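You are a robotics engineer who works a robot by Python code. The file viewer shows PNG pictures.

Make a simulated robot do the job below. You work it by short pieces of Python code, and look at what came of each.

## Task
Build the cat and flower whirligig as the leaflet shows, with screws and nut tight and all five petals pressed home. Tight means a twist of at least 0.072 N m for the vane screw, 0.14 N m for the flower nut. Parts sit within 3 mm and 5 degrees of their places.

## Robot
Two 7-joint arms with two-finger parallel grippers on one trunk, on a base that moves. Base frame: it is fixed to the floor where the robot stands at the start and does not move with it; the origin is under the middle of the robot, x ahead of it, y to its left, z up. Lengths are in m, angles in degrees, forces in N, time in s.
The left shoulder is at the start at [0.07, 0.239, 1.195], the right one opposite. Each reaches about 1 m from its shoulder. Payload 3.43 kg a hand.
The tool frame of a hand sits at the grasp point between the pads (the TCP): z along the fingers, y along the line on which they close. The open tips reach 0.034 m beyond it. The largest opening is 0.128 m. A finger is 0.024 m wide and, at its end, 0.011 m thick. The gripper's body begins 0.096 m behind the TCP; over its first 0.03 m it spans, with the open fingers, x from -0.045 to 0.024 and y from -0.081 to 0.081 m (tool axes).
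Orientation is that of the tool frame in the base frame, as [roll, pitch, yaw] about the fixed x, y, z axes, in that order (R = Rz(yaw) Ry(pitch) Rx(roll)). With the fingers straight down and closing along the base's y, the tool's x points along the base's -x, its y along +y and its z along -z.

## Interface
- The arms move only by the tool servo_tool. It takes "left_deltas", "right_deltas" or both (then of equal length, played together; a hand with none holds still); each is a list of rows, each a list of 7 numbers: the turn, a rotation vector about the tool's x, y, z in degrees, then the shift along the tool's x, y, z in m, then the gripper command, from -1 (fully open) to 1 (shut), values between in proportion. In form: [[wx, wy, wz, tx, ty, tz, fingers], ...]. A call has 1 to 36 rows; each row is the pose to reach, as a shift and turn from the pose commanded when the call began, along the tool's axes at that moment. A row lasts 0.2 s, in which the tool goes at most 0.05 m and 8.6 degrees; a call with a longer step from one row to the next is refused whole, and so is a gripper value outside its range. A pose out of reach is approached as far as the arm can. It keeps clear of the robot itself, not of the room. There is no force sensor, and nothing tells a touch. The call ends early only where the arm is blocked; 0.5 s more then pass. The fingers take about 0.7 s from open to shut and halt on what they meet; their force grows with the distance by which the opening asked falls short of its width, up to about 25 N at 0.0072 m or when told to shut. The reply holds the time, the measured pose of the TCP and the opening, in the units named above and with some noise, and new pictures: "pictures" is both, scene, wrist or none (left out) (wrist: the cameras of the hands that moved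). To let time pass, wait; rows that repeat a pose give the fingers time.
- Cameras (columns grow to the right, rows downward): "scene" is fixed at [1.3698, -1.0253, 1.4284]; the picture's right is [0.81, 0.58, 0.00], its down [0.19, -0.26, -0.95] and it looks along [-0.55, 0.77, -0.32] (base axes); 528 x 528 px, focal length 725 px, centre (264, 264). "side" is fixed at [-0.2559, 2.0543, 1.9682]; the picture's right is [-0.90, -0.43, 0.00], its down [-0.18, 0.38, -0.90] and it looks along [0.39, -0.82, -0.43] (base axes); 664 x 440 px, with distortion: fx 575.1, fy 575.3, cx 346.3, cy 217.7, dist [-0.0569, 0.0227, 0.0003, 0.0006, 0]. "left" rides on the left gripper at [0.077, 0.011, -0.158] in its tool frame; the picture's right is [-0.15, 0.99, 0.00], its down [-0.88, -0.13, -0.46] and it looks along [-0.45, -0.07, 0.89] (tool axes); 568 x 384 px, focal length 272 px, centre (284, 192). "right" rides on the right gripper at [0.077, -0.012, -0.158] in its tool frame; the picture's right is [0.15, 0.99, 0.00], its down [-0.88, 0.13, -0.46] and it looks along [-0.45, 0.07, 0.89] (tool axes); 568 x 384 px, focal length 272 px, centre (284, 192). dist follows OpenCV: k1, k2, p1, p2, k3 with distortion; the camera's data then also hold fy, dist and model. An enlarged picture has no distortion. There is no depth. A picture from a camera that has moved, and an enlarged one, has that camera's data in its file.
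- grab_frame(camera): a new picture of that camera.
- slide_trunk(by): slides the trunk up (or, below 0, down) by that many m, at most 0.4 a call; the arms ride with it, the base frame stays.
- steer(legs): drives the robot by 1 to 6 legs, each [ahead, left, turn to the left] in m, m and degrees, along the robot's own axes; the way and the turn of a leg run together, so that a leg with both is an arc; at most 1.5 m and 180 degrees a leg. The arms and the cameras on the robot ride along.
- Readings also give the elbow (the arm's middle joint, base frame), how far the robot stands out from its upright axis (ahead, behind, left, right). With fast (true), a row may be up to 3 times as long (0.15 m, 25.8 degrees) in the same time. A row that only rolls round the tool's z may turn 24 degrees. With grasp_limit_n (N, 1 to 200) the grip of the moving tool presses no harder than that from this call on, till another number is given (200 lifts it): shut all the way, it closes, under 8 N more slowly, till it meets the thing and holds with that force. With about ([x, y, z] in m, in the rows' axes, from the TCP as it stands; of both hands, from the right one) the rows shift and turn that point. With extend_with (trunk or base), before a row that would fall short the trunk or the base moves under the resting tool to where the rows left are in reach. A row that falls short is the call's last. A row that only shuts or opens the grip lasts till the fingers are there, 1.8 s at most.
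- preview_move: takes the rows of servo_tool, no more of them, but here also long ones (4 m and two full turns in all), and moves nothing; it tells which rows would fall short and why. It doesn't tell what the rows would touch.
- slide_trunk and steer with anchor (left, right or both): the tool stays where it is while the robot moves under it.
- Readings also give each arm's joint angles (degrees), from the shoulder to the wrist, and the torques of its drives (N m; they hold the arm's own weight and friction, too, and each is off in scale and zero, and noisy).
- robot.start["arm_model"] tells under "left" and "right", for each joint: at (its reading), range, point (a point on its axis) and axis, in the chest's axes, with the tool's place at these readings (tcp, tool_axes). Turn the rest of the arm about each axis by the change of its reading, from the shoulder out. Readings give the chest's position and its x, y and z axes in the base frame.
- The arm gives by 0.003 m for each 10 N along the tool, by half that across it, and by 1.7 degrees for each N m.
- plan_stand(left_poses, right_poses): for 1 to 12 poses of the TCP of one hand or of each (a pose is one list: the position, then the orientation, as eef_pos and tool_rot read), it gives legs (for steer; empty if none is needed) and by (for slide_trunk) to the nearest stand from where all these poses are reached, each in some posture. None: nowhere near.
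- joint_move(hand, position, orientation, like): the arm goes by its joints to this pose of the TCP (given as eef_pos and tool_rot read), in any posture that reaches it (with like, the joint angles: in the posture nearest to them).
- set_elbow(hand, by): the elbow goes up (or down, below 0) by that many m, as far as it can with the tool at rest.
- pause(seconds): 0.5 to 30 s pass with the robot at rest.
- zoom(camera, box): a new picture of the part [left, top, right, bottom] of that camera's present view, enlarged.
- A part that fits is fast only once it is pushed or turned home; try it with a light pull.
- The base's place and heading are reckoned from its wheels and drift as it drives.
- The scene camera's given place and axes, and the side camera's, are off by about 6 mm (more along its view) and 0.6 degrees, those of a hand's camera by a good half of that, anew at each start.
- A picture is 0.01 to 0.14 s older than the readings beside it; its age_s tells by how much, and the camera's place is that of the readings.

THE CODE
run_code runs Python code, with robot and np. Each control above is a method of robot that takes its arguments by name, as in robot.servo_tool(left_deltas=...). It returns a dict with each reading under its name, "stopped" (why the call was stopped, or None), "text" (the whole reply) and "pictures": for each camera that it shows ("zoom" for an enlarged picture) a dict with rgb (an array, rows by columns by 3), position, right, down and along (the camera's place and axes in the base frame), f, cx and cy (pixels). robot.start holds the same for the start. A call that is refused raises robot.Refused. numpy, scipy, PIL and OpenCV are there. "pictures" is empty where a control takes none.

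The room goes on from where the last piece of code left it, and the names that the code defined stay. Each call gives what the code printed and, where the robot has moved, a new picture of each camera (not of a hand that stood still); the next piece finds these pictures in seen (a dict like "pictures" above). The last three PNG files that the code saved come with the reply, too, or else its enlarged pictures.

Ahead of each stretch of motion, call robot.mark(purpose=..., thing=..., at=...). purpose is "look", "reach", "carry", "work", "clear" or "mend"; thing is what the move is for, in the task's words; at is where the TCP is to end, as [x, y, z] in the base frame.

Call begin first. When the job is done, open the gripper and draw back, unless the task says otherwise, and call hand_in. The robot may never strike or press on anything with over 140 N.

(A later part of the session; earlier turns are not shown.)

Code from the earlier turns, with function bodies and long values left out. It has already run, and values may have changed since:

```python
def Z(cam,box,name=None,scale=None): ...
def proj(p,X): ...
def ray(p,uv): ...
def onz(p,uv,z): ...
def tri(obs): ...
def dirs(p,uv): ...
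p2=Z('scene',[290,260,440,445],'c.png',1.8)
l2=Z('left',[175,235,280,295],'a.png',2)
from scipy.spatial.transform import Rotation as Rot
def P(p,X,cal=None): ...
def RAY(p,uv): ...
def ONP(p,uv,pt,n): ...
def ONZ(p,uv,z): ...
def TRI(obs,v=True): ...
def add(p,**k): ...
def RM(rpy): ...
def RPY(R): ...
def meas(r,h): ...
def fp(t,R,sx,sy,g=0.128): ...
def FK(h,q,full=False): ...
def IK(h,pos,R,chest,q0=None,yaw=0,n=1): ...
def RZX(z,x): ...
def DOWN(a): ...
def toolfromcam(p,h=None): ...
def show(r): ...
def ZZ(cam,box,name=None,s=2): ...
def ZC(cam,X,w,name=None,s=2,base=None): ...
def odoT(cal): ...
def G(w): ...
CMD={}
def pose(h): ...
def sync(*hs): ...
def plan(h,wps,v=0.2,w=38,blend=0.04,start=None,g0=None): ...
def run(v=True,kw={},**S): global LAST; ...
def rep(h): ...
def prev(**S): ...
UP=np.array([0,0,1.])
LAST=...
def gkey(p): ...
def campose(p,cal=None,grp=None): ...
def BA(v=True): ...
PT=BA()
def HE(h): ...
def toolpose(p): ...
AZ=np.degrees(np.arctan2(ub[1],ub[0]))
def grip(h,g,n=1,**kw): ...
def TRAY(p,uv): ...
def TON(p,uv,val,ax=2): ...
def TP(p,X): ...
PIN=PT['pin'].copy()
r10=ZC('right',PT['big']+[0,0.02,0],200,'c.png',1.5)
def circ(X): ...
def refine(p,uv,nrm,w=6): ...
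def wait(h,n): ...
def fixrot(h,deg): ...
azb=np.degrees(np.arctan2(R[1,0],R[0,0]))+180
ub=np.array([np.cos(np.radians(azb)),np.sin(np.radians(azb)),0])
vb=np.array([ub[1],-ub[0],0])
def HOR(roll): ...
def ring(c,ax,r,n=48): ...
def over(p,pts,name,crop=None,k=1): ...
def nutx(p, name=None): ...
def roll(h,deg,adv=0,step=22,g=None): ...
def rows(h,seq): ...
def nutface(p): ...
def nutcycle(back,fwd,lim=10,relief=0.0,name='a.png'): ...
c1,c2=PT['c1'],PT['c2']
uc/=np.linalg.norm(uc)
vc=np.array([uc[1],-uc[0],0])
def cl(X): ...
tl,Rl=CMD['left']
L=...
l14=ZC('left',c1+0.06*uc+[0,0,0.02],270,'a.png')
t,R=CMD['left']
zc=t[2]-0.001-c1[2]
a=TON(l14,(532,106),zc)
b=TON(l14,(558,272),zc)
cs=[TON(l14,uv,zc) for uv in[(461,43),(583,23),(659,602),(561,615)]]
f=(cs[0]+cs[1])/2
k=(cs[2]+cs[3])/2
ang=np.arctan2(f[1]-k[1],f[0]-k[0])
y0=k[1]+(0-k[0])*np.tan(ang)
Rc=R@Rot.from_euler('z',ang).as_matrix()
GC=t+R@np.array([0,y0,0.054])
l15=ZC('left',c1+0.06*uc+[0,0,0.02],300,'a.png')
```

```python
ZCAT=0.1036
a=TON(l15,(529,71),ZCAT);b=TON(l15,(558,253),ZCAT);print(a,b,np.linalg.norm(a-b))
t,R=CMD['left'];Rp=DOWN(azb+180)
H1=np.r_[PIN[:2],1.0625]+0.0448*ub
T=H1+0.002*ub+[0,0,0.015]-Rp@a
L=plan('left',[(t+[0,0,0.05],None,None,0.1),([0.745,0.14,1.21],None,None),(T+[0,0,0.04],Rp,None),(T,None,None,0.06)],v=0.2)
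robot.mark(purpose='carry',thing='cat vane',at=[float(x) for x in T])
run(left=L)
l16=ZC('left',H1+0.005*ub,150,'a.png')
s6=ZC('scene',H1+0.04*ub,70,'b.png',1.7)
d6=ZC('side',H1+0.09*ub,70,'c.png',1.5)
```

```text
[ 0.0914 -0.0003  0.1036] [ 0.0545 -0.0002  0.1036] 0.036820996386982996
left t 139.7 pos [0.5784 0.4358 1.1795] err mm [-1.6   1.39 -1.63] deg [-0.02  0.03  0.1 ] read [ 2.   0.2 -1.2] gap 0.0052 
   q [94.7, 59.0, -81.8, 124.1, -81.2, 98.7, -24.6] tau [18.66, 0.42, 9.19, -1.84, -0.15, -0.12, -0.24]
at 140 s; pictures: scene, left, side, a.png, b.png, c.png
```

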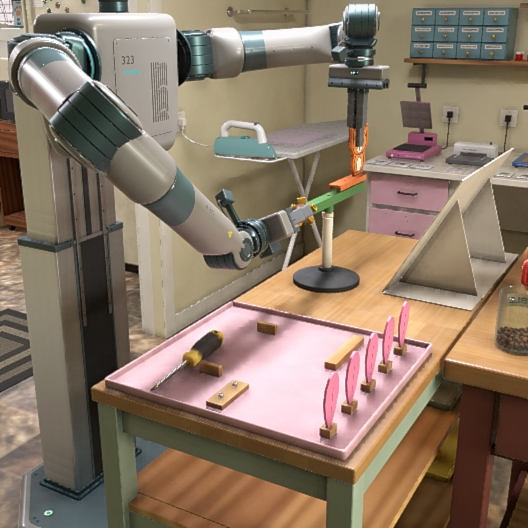

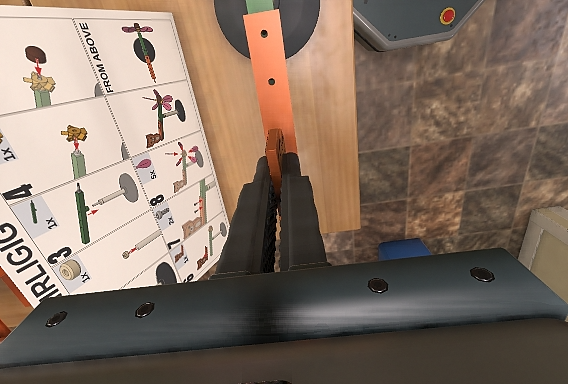

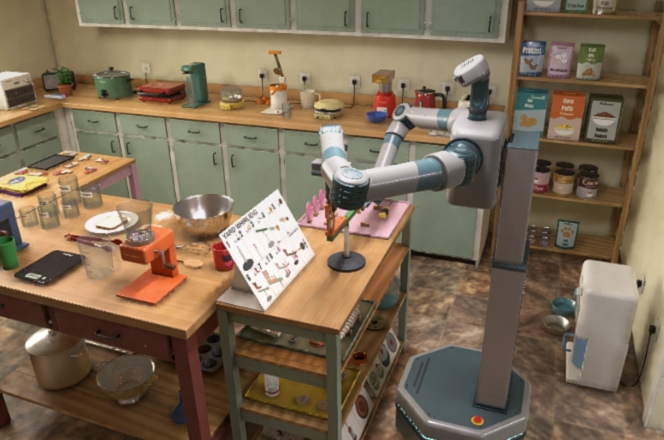

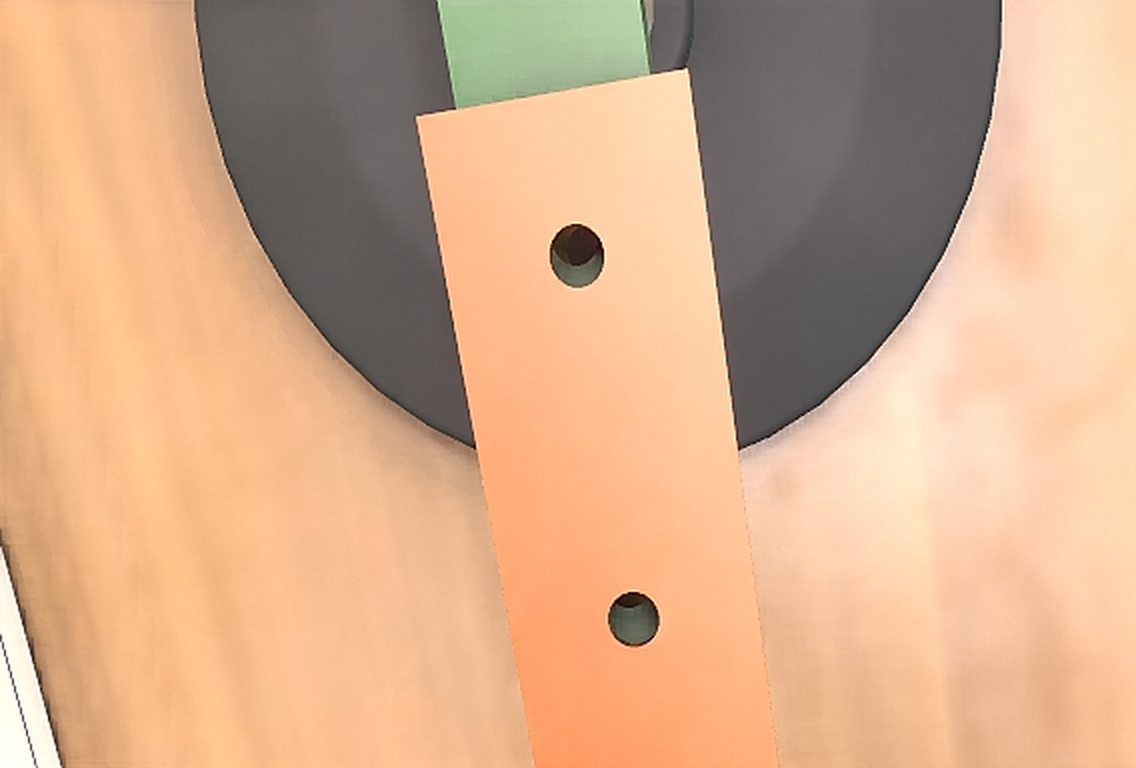

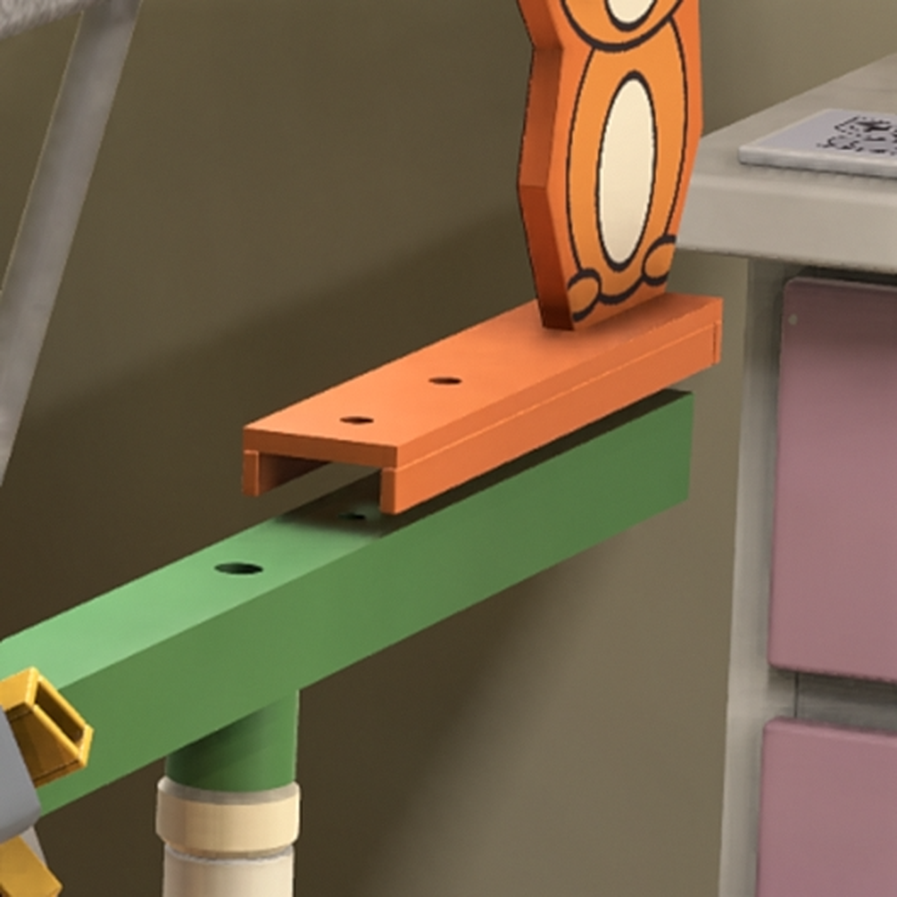

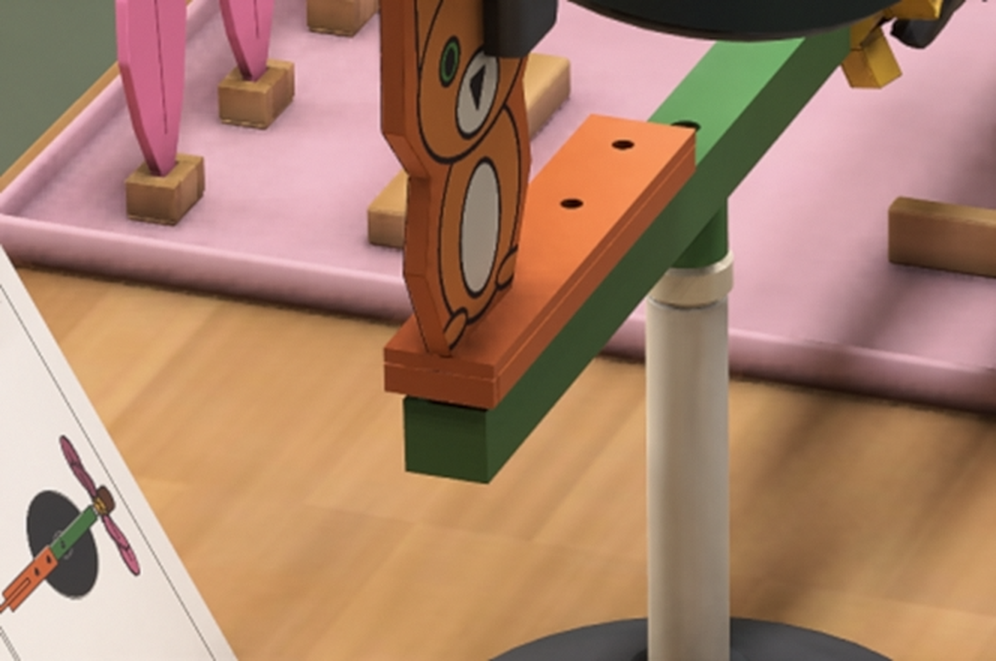

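```python
zb=ZCAT+0.0182
print('cat holes',TON(l16,(577,256),ZCAT),TON(l16,(633,619),ZCAT),'front',TON(l16,(416,117),ZCAT),TON(l16,(689,68),ZCAT))
e1=TON(l16,(456,107),zb);e2=TON(l16,(648,74),zb);print('beam edges',e1,e2,(e1+e2)/2)
print('beam holes near edge',TON(l16,(579,266),zb),TON(l16,(631,608),zb))
def bl(X): X=X-PIN;return np.round(np.array([X@ub,X@vb,X[2]+PIN[2]])*1000,1)
print('cat tail corner',bl(TRI([(s6,(722,298)),(d6,(384,349))])),'beam tail',bl(ONP(s6,(693,391),PIN+0.1694*ub,ub)),'cat',bl(ONP(s6,(722,298),PIN+(0.0468+0.1275)*ub,ub)))
print('side cat',[bl(ONP(d6,uv,PIN+(0.0468+0.1275)*ub,ub)) for uv in[(384,349),(496,365)]],'beam',[bl(ONP(d6,uv,PIN+0.1694*ub,ub)) for uv in[(405,471),(488,483)]])
print('scene holes',bl(ONP(s6,(356,420),PIN,vb)),bl(ONP(s6,(352,516),PIN,vb)),bl(ONP(s6,(238,568),PIN,vb)))
```

```text
cat holes [0.0913 0.0001 0.1036] [0.0546 0.     0.1036] front [ 0.1061 -0.0144  0.1036] [0.1062 0.0146 0.1036]
beam edges [ 0.1086 -0.0117  0.1218] [0.1085 0.01   0.1218] [ 0.1085 -0.0009  0.1218]
beam holes near edge [ 0.0914 -0.0009  0.1218] [ 0.0544 -0.001   0.1218]
[0.5889 0.4751 1.075 ] [array([0., 0.]), array([0., 0.])]
cat tail corner [ 177.8   12.4 1075. ] beam tail [ 169.4   11.  1059.2] cat [ 174.3   13.8 1075.8]
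side cat [array([ 174.3,   13.9, 1073.1]), array([ 174.3,  -15.7, 1073.8])] beam [array([ 169.4,   11. , 1037.4]), array([ 169.4,  -11.1, 1038. ])]
scene holes [  45.6    0.  1076. ] [  45.4    0.  1059.3] [  -0.2    0.  1059.4]
at 140 s; pictures: none, as the robot has not moved
```

```python
t=CMD['left'][0]+0.00085*vb
run(left=plan('left',[(t+[0,0,-0.003],None,None),(t+[0,0,-0.0115],None,None),(t+[0,0,-0.0125]-0.0024*ub,None,None,0.01),(t+[0,0,-0.0142]-0.0024*ub,None,None,0.01)],v=0.02))
l16=ZC('left',H1+0.005*ub,150,'a.png')
s6=ZC('scene',H1+0.04*ub,70,'b.png',1.5)
```

```text
left t 141.2 pos [0.5806 0.432  1.1668] err mm [-0.54 -0.03 -0.14] deg [0.12 0.07 0.14] read [ 1.6  0.2 -1.4] gap 0.0052 
   q [93.4, 58.6, -82.3, 124.4, -82.6, 97.8, -24.2] tau [16.65, 0.45, 9.19, -0.86, -0.11, -0.74, -0.22]
at 141 s; pictures: scene, left, side, a.png, b.png
```

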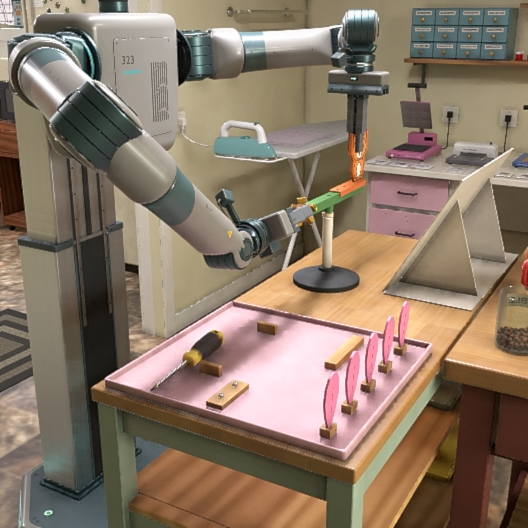

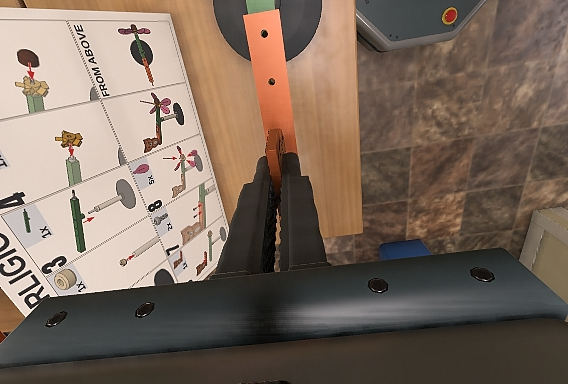

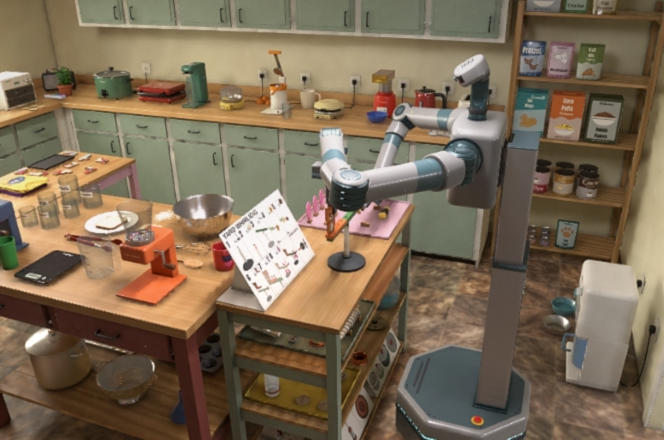

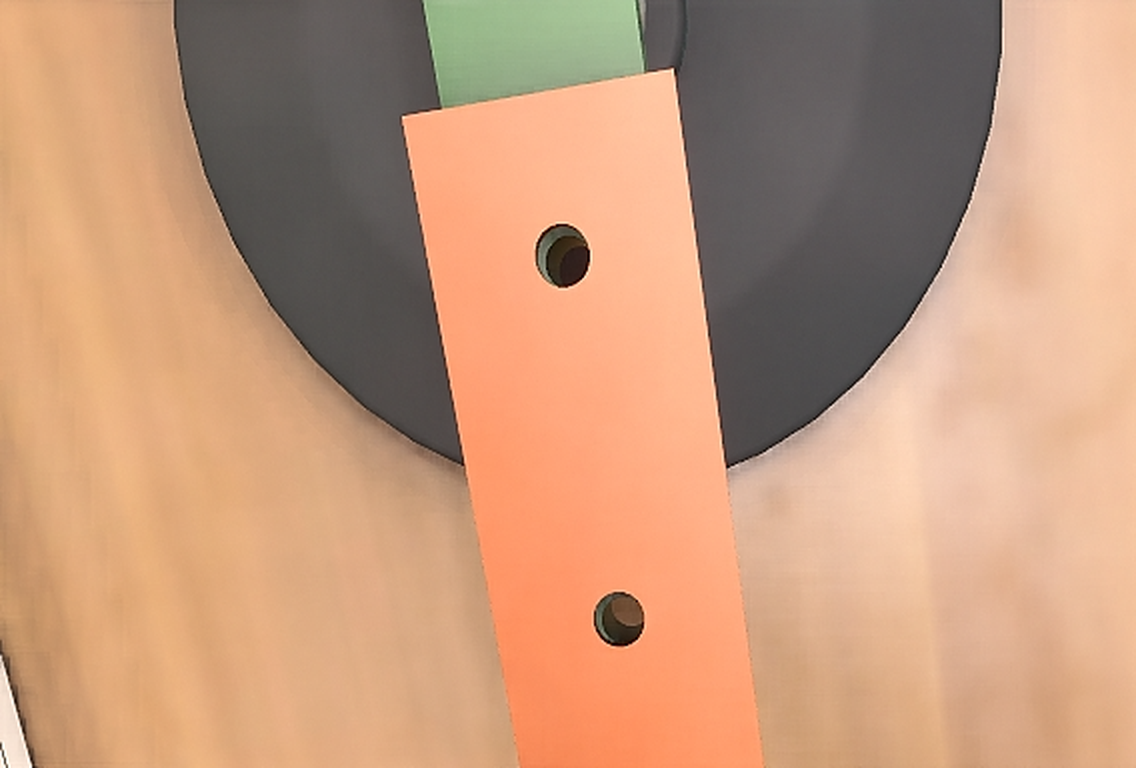

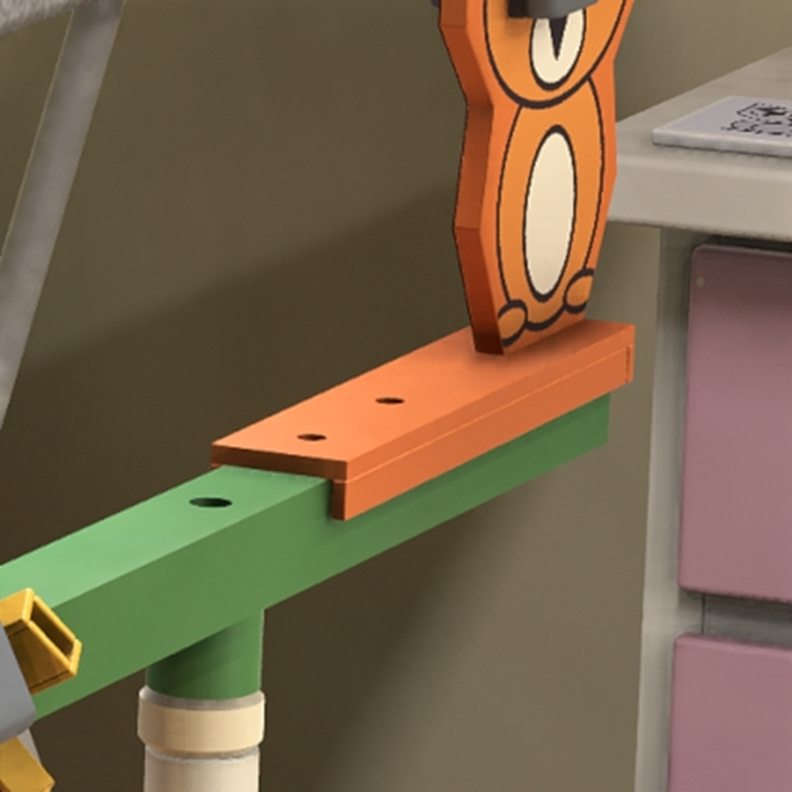

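```python
zb=ZCAT+0.0035
e1=TON(l16,(440,109),zb);e2=TON(l16,(644,74),zb);print((e1+e2)/2,(TON(l16,(402,116),ZCAT)+TON(l16,(674,68),ZCAT))/2)
print(TON(l16,(563,256),ZCAT),TON(l16,(570,260),zb),TON(l16,(619,619),ZCAT),TON(l16,(625,619),zb))
t,R=CMD['left']
run(left=plan('left',[(t+R@np.array([-0.0003,0.0005,-0.0004]),None,None)],v=0.005))
l17=ZC('left',H1+0.015*ub,95,'a.png',1.6)
```

```text
[0.1066 0.0004 0.1071] [0.1062 0.0002 0.1036]
[0.0913 0.0002 0.1036] [0.091  0.0007 0.1071] [0.0546 0.0002 0.1036] [0.0542 0.0007 0.1071]
left t 141.8 pos [0.5805 0.432  1.1666] err mm [-0.05 -0.3  -0.7 ] deg [0.07 0.05 0.14] read [ 1.7  0.3 -1.3] gap 0.0052 
   q [93.4, 58.6, -82.3, 124.3, -82.6, 97.8, -24.2] tau [16.91, 0.61, 8.9, -0.7, -0.08, -0.66, -0.19]
at 142 s; pictures: scene, side, a.png
```

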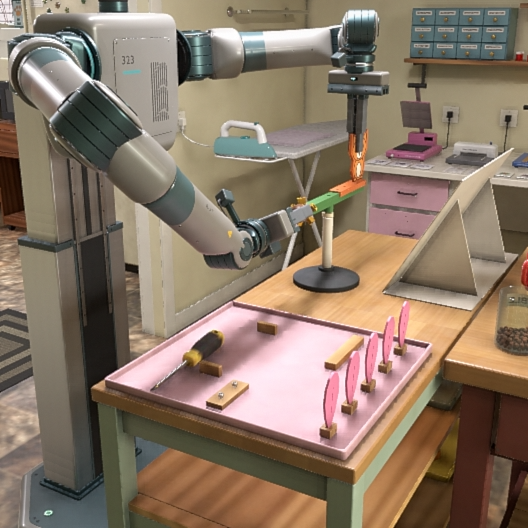

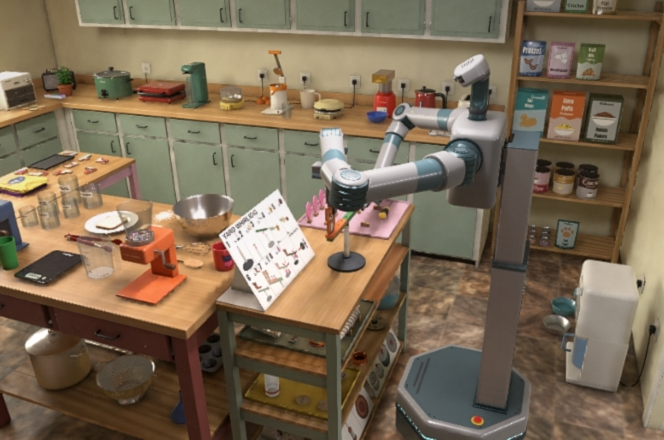

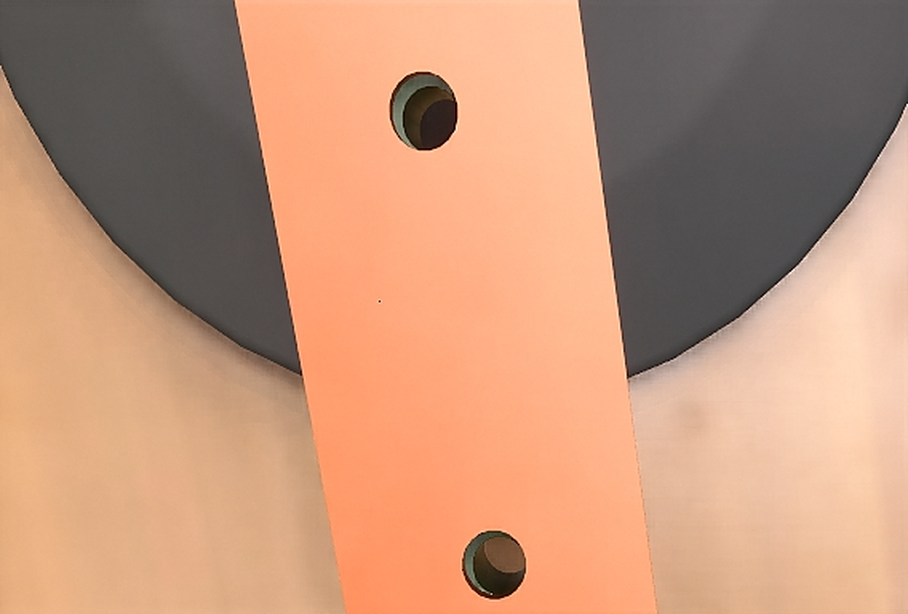

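```python
tl,Rl=CMD['left'];tr,Rr=CMD['right']
robot.mark(purpose='clear',thing='cat vane and flower nut',at=[0.55,0.60,1.26])
run(v=False,left=[(tl,Rl,G(0.025))])
run(v=False,left=plan('left',[(tl+[0,0,0.03],None,None)],v=0.1),right=[(tr,Rr,G(0.05))])
l17=ZC('left',H1+0.015*ub,95,'a.png',1.3)
L=plan('left',[(tl+[0,0,0.06],None,None,0.12),([0.55,0.60,1.26],None,None)],v=0.15)
SB=PT['sB'];SA=PT['sA']
back=plan('right',[(tr-0.04*ub,None,None)],v=0.12)
n=14;t0=back[-1][0];t1=np.array([0.66,0.0,1.06]);Rs=[]
for i in range(1,n+1):
    Rs.append((t0+(t1-t0)*i/n,Rr@Rot.from_euler('z',-320*i/n,degrees=True).as_matrix(),G(0.05-0.025*i/n)))
rest=plan('right',[(SB+[0,0.02,0.14],DOWN(AZ),G(0.022)),(SB+[0,0,0.06],None,None,0.1)],start=Rs[-1][:2],g0=Rs[-1][2],v=0.2)
Rr_=back+Rs+rest;print(len(Rr_));prev(right=Rr_)
robot.mark(purpose='reach',thing='vane screw',at=[float(SB[0]),float(SB[1]),0.911])
try:
    run(left=L,right=Rr_)
    r18=ZC('right',SB,110,'b.png')
except robot.Refused as e: print(e)
```

```text
35
every row is in reach
row 4 steps farther than a row can; nothing moved
at 144 s; pictures: scene, right, left, side, a.png
```

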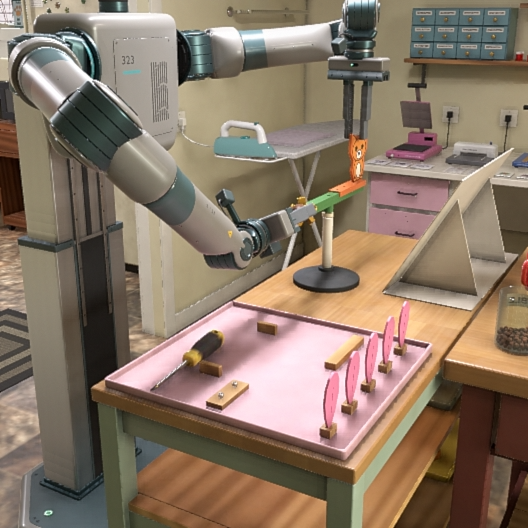

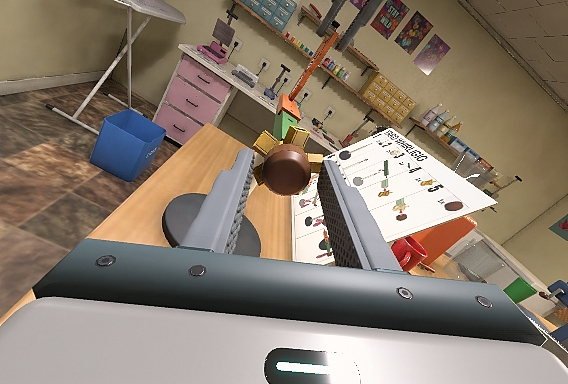

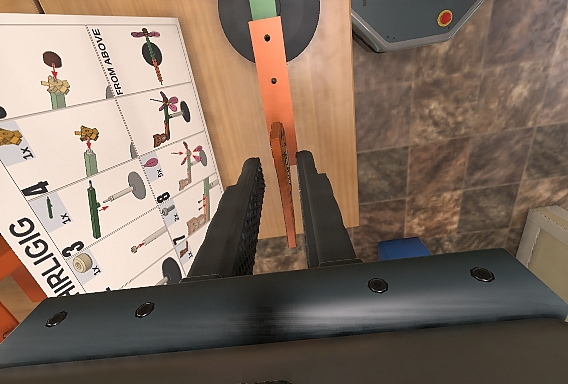

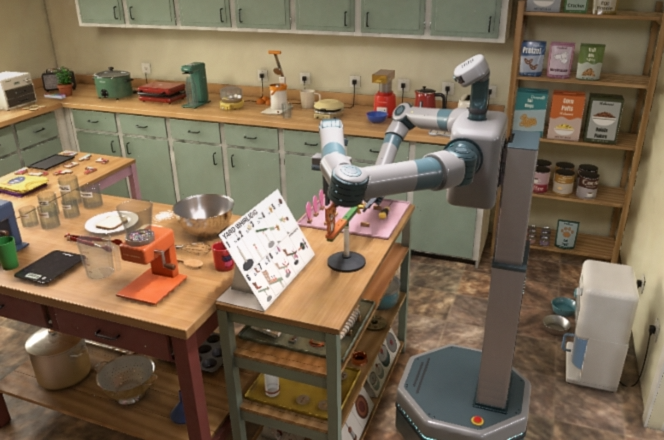

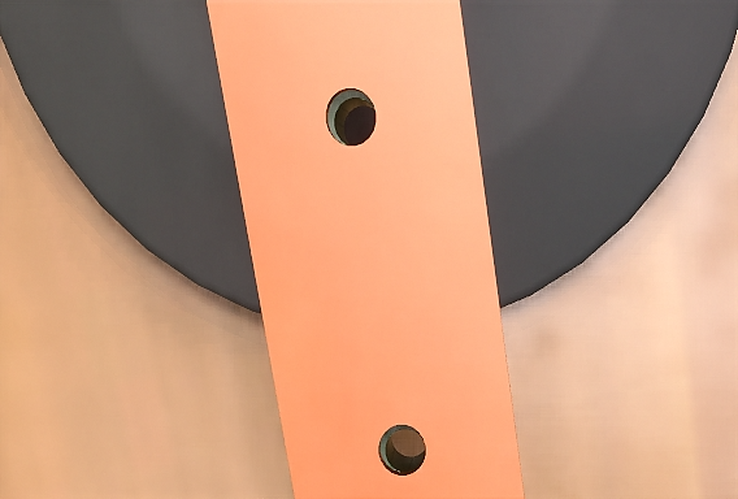

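```python
run(left=L,right=back+Rs,kw=dict(fast=True))
run(right=rest)
r18=ZC('right',SB,110,'b.png')
```

```text
left t 148.1 pos [0.55   0.5996 1.2586] err mm [ 0.04 -0.42 -1.37] deg [0.03 0.19 0.07] read [ 1.5 -0.5 -0.5] gap 0.0252 
   q [100.2, 74.3, -76.1, 112.1, -78.0, 110.8, -50.3] tau [14.39, -1.68, 9.3, -1.81, -0.26, -0.02, -0.21]
right t 148.1 pos [ 0.6615 -0.0019  1.0599] err mm [ 1.48 -1.93 -0.13] deg [-0.2  -0.05  0.09] read [-1.   0.6 -1. ] gap 0.025 
   q [33.1, 53.2, -52.8, 101.2, -27.6, 50.9, -83.4] tau [18.96, 13.22, 7.58, 5.7, 1.13, 0.11, -0.08]
right t 152.3 pos [ 0.7445 -0.2291  0.9417] err mm [ 1.86 -1.13 -0.28] deg [ 0.08 -0.06  0.22] read [-0.5 -1.8 -0.5] gap 0.0225 
   q [69.4, 57.4, -85.2, 100.0, -103.2, 79.4, -46.9] tau [22.86, 6.91, 8.82, 2.11, -0.06, -0.18, -0.22]
at 152 s; pictures: scene, right, left, side, b.png
```

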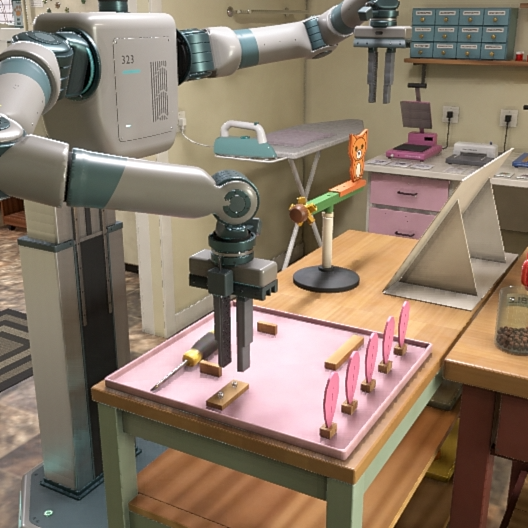

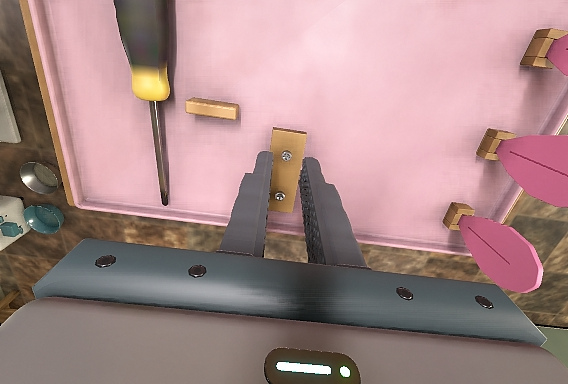

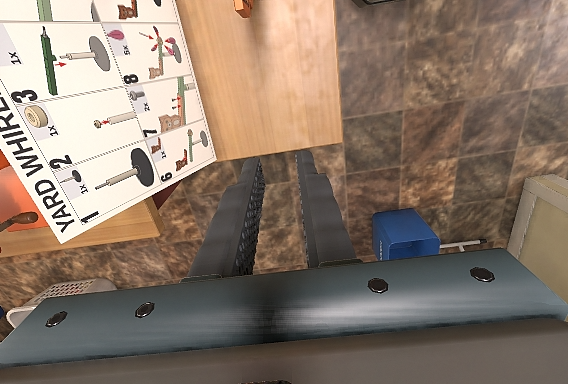

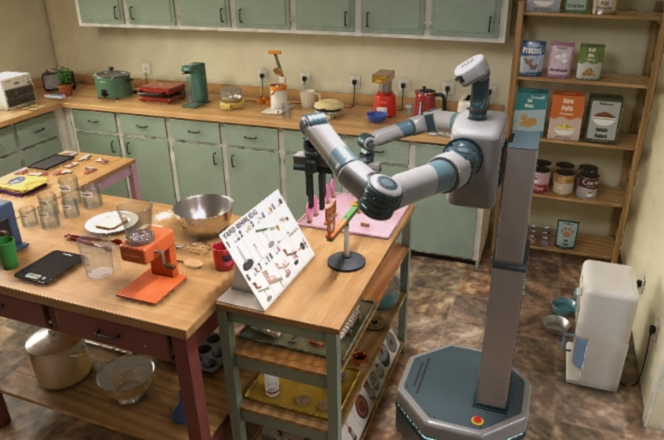

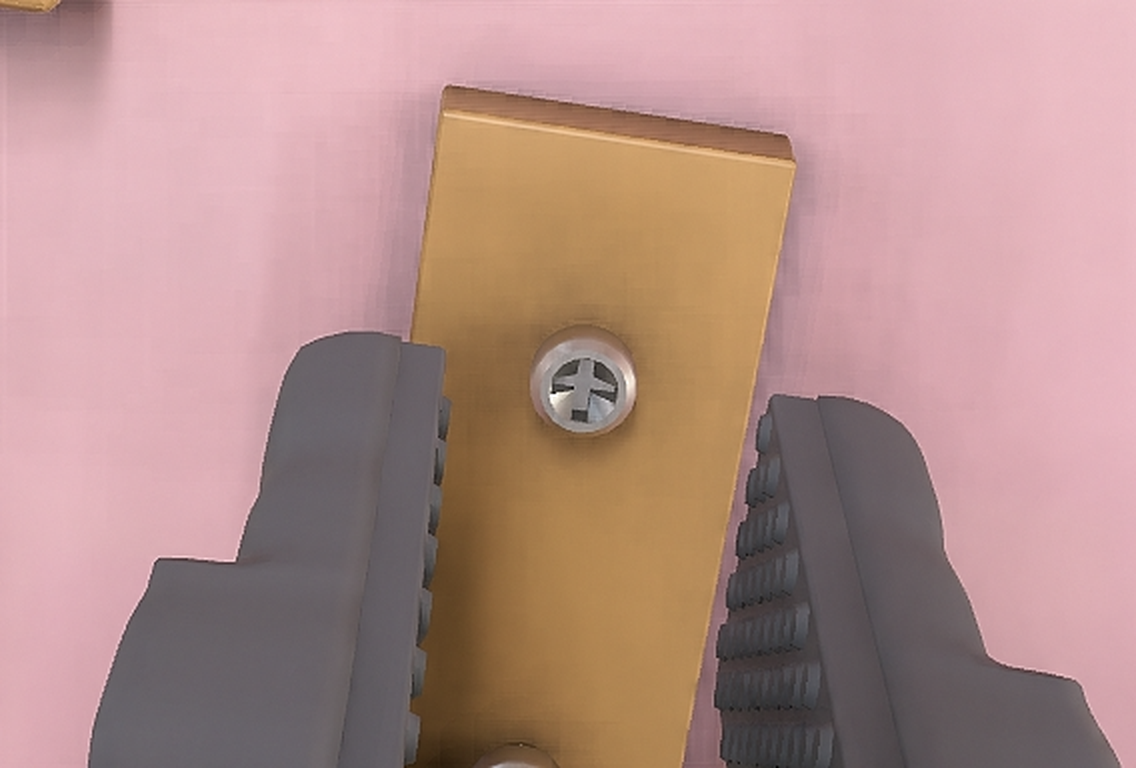

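```python
s7=ZC('scene',SB+[0,-0.005,0.012],60,'a.png',1.9)
t,R=CMD['right'];print(TON(r18,(584,393),0.06),TON(r18,(531,385),0.062),TON(r18,(637,385),0.062))
over(s7,[P(s7,[t+R@np.array([sx*0.012,sy*0.0116,0.034]) for sx in(-1,1) for sy in(-1,1)]),P(s7,ring(SB,UP,0.003,16)),P(s7,ring(SB-[0,0,0.004],UP,0.0042,16))],'a.png')
```

```text
[0.0008 0.     0.06  ] [ 0.0001 -0.0043  0.062 ] [0.0014 0.0044 0.062 ]
at 152 s; pictures: a.png
```

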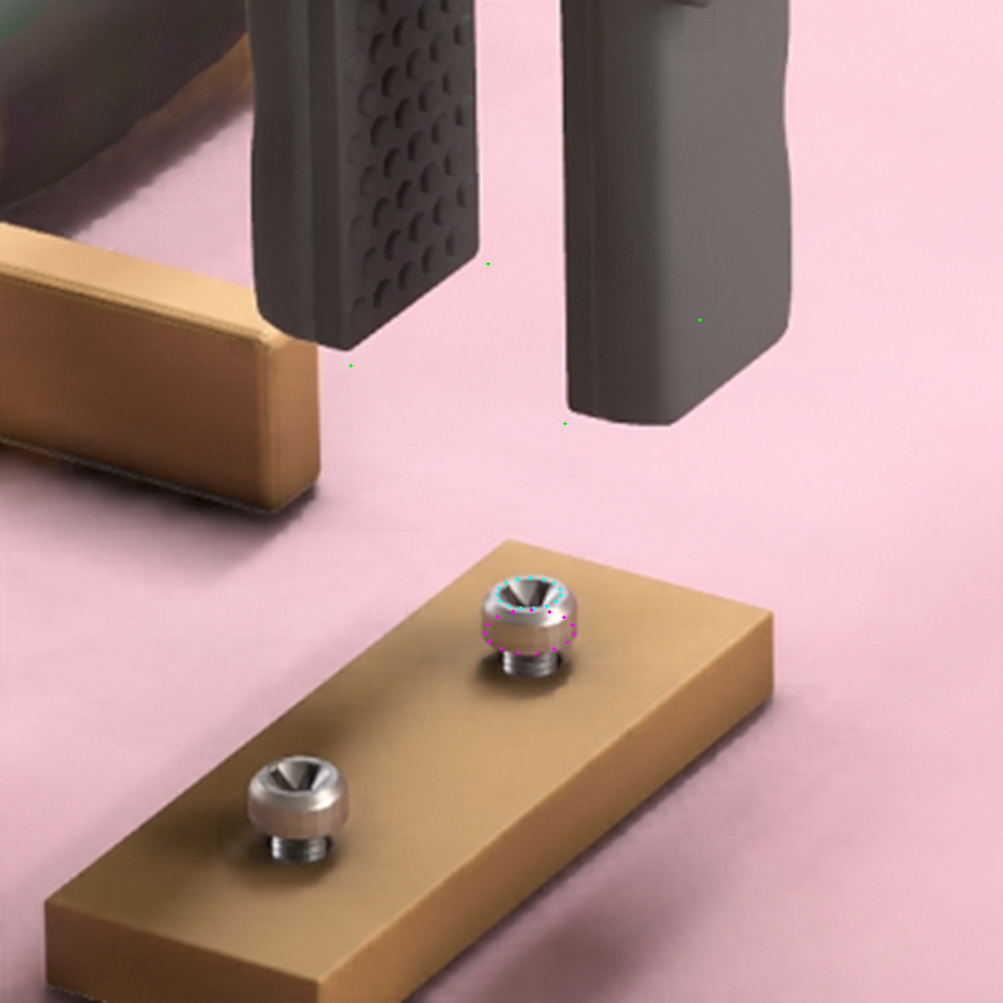

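```python
print('beam hole dia',np.linalg.norm(TON(r10,(561,190),0.0432)-TON(r10,(602,190),0.0432)),'cat hole',np.linalg.norm(TON(l16,(536,256),ZCAT)-TON(l16,(590,256),ZCAT)))
c=TON(r18,(584,393),0.0608);print(c)
Ts=t+R@np.array([c[0],c[1],0.0608-0.0292])
run(right=plan('right',[(Ts,None,G(0.016))],v=0.05))
grip('right',1,grasp_limit_n=15)
r19=ZC('right',SB,95,'a.png',1.5)
s7=ZC('scene',SB+[0,-0.005,0.006],60,'b.png',1.3)
```

```text
beam hole dia 0.00728728192054389 cat hole 0.005799916073765247
[0.0005 0.0001 0.0608]
right t 153.7 pos [ 0.7446 -0.2282  0.9118] err mm [ 1.91 -0.73  1.4 ] deg [-0.01  0.05  0.12] read [-0.7  0.6 -0.5] gap 0.0164 
   q [66.9, 56.2, -85.9, 97.8, -105.0, 76.8, -47.3] tau [22.8, 7.62, 8.42, 3.86, -0.08, -0.23, -0.09]
right t 154.8 pos [ 0.7448 -0.2284  0.912 ] err mm [ 2.11 -0.92  1.61] deg [-0.05  0.13  0.13] read [-0.6  0.6 -0.5] gap 0.0084 
   q [66.9, 56.1, -85.8, 97.6, -104.9, 76.9, -47.5] tau [21.81, 7.9, 7.62, 2.37, 0.1, -0.01, -0.22]
at 155 s; pictures: scene, right, side, a.png, b.png
```

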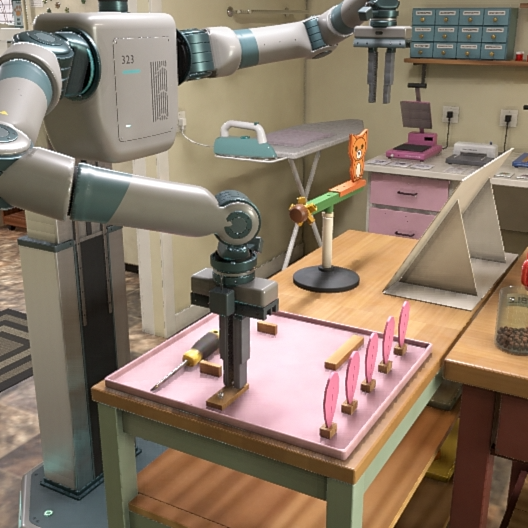

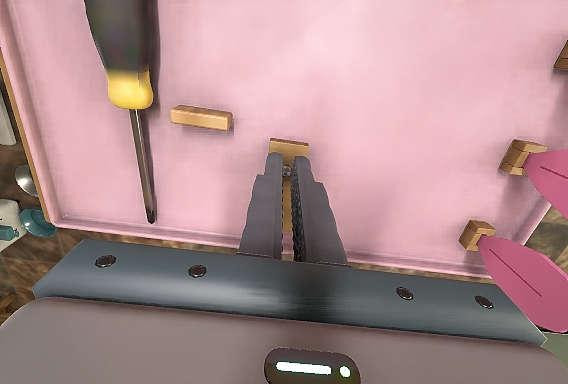

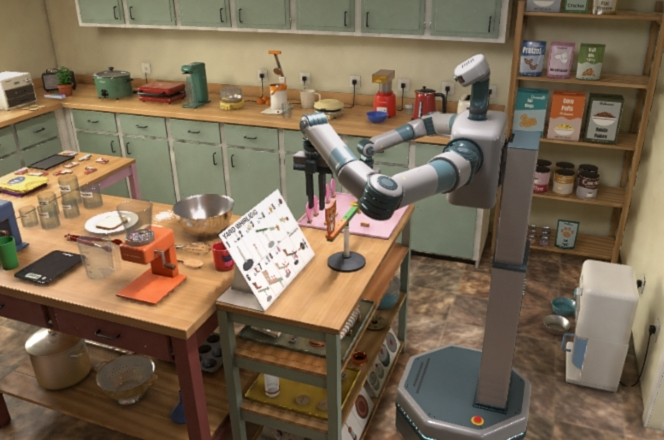

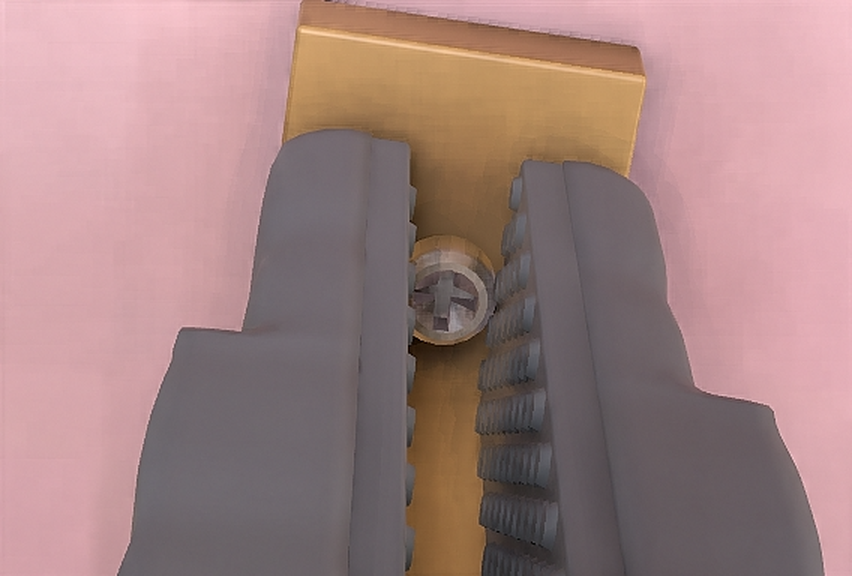

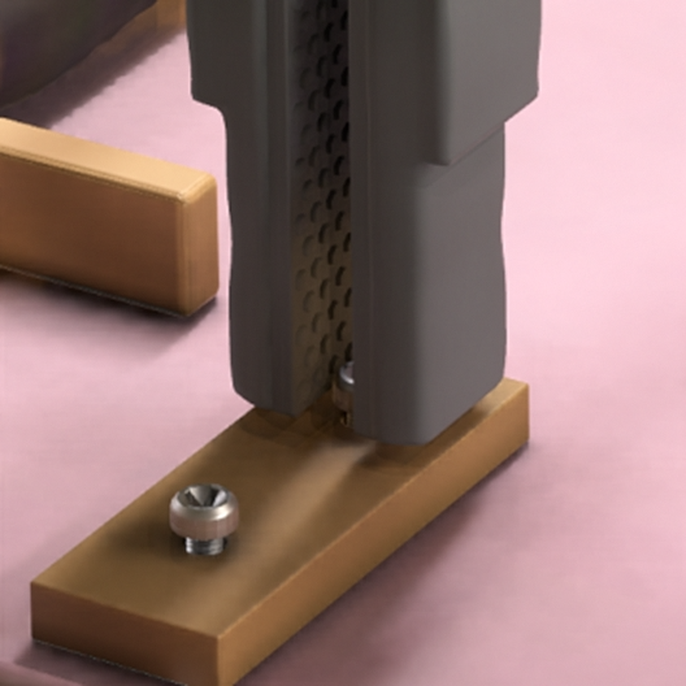

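```python
sc_=TON(r19,(444,298),0.0292);print(sc_)
t,R=CMD['right'];Rp=DOWN(azb+30)
T=H1+[-0.001,0,0.009]-Rp@np.array([sc_[0],sc_[1],0.0452])
Rr_=plan('right',[(t+[0,0,0.02],None,None,0.05),(t+[-0.01,0.04,0.10],None,None),([0.63,0.14,1.16],None,None),(T+[0,0,0.03],Rp,None),(T,None,None,0.06)],v=0.22)
prev(right=Rr_)
robot.mark(purpose='carry',thing='vane screw',at=[float(x) for x in T])
run(right=Rr_)
r20=ZC('right',H1+[0,0,0.01],95,'a.png')
s8=ZC('scene',H1+[0,0,0.012],50,'b.png',1.8)
d8=ZC('side',H1+[0,0,0.012],50,'c.png',1.3)
```

```text
[ 0.0005 -0.0004  0.0292]
every row is in reach
right t 159.9 pos [0.5899 0.3425 1.118 ] err mm [1.1  1.26 1.27] deg [ 0.06 -0.34  0.04] read [-2.9 -1.3 -0.4] gap 0.0079 
   q [90.0, -9.6, -86.3, 87.4, -90.5, 93.5, -22.5] tau [28.49, 2.08, 10.1, 1.23, 0.14, 0.01, -0.12]
at 160 s; pictures: scene, right, side, a.png, b.png, c.png
```

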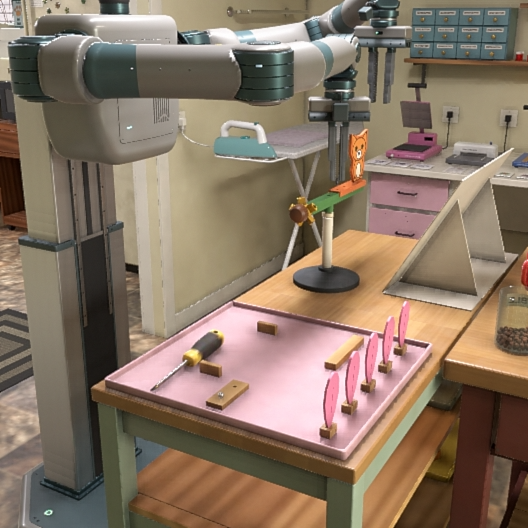

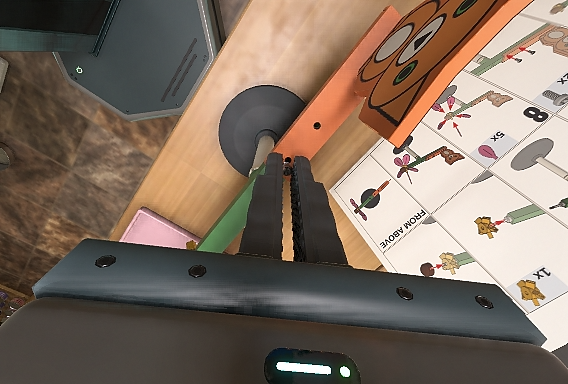

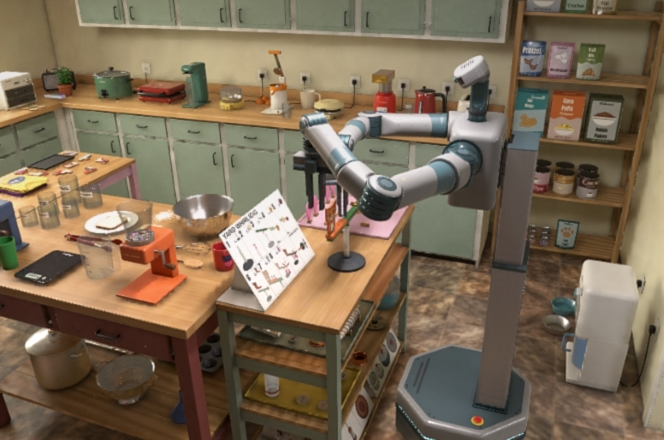

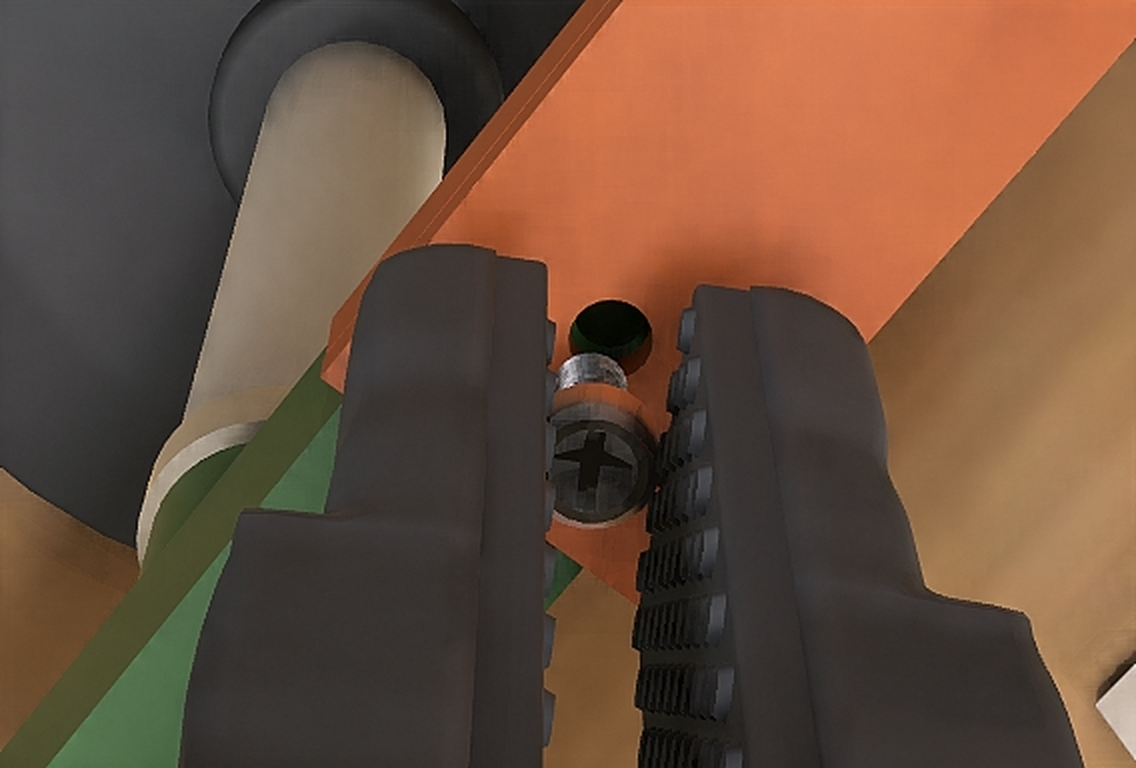

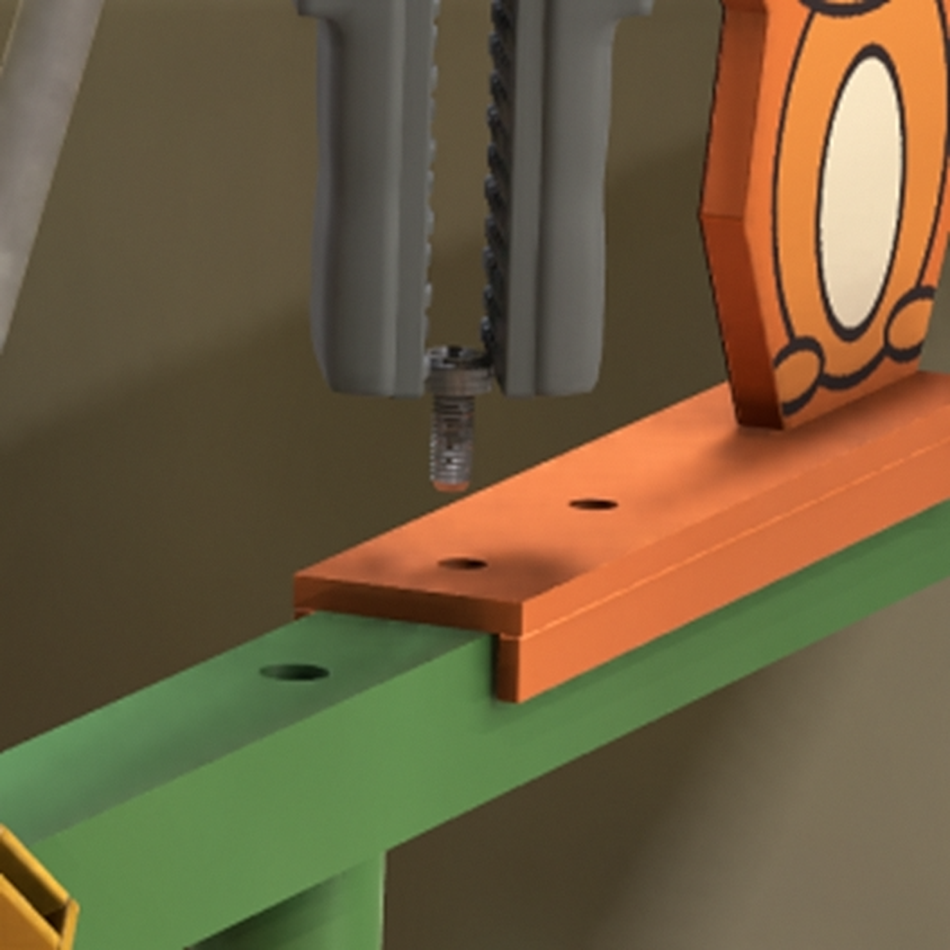

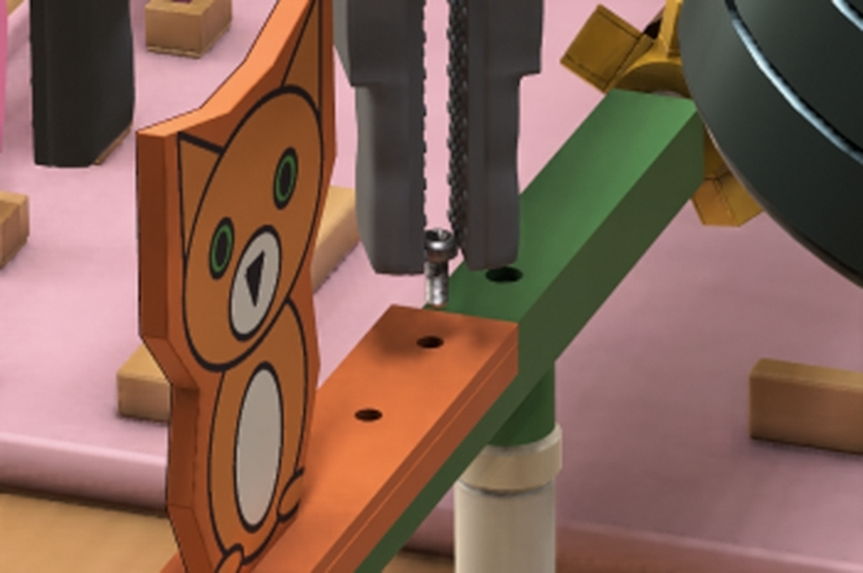

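```python
def screwoff(s,r,tip_s,head_s,hole_s,head_r,tipfar_r,hole_r,H):
    t,R=CMD['right'];n=s['position']-H;n[2]=0;n/=-np.linalg.norm(n);rt=np.array([n[1],-n[0],0])
    dx=0
    for it in range(4):
        a=ONP(s,tip_s,H-n*dx,n);b=ONP(s,head_s,H-n*dx,n);c=ONP(s,hole_s,H,n)
        zh=0.0292;hd=TON(r,head_r,zh);ho=TON(r,hole_r,zh+b[2]-c[2]);tf=TON(r,tipfar_r,zh+b[2]-a[2]-0.0005)
        tp=tf-np.array([0.0024,0,0]);w=R@(ho-tp);dx=w@n
    print('len',b[2]-a[2],'gap',a[2]-c[2],'head',hd,'tip',tp,'hole',ho)
    print('scene right: tip->hole',(c-a)@rt,'head->hole',(c-b)@rt,'| hand: tip->hole',w@rt,w@n,'head->hole',(R@(ho-hd))@rt,(R@(ho-hd))@n)
    return n,rt,a[2]-c[2]
n_,rt_,gap=screwoff(s8,r20,(451,487),(456,354),(462,563),(593,467),(592,353),(611,339),H1)
```

```text
len 0.015626648179436264 gap 0.008992758296180625 head [ 0.0006 -0.0003  0.0292] tip [ 0.0001 -0.0005  0.0443] hole [0.0002 0.0013 0.0538]
scene right: tip->hole 0.0015857338847286967 head->hole 0.001565640484910711 | hand: tip->hole 0.0017926898403843106 0.00026924285838947505 head->hole 0.0016816149547593542 -0.0002442129155571692
at 160 s; pictures: none, as the robot has not moved
```

```python
t=CMD['right'][0]+0.00165*rt_-0.00015*vb+0.0001*ub
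run(right=plan('right',[(t+[0,0,-0.005],None,None),(t+[0,0,-0.0145],None,None,0.015)],v=0.02))
s8=ZC('scene',H1+[0,0,0.012],50,'b.png',1.5)
r20=ZC('right',H1+[0,0,0.01],95,'a.png',1.4)
```

```text
right t 161.3 pos [0.589  0.3414 1.1053] err mm [-1.08 -0.75  3.1 ] deg [ 0.07 -0.28  0.  ] read [ 0.   0.4 -1.4] gap 0.0079 
   q [89.0, -9.4, -87.3, 87.3, -91.6, 92.6, -22.8] tau [25.94, 0.49, 7.03, 0.98, 0.05, 0.04, -0.21]
at 161 s; pictures: scene, right, side, b.png, a.png
```

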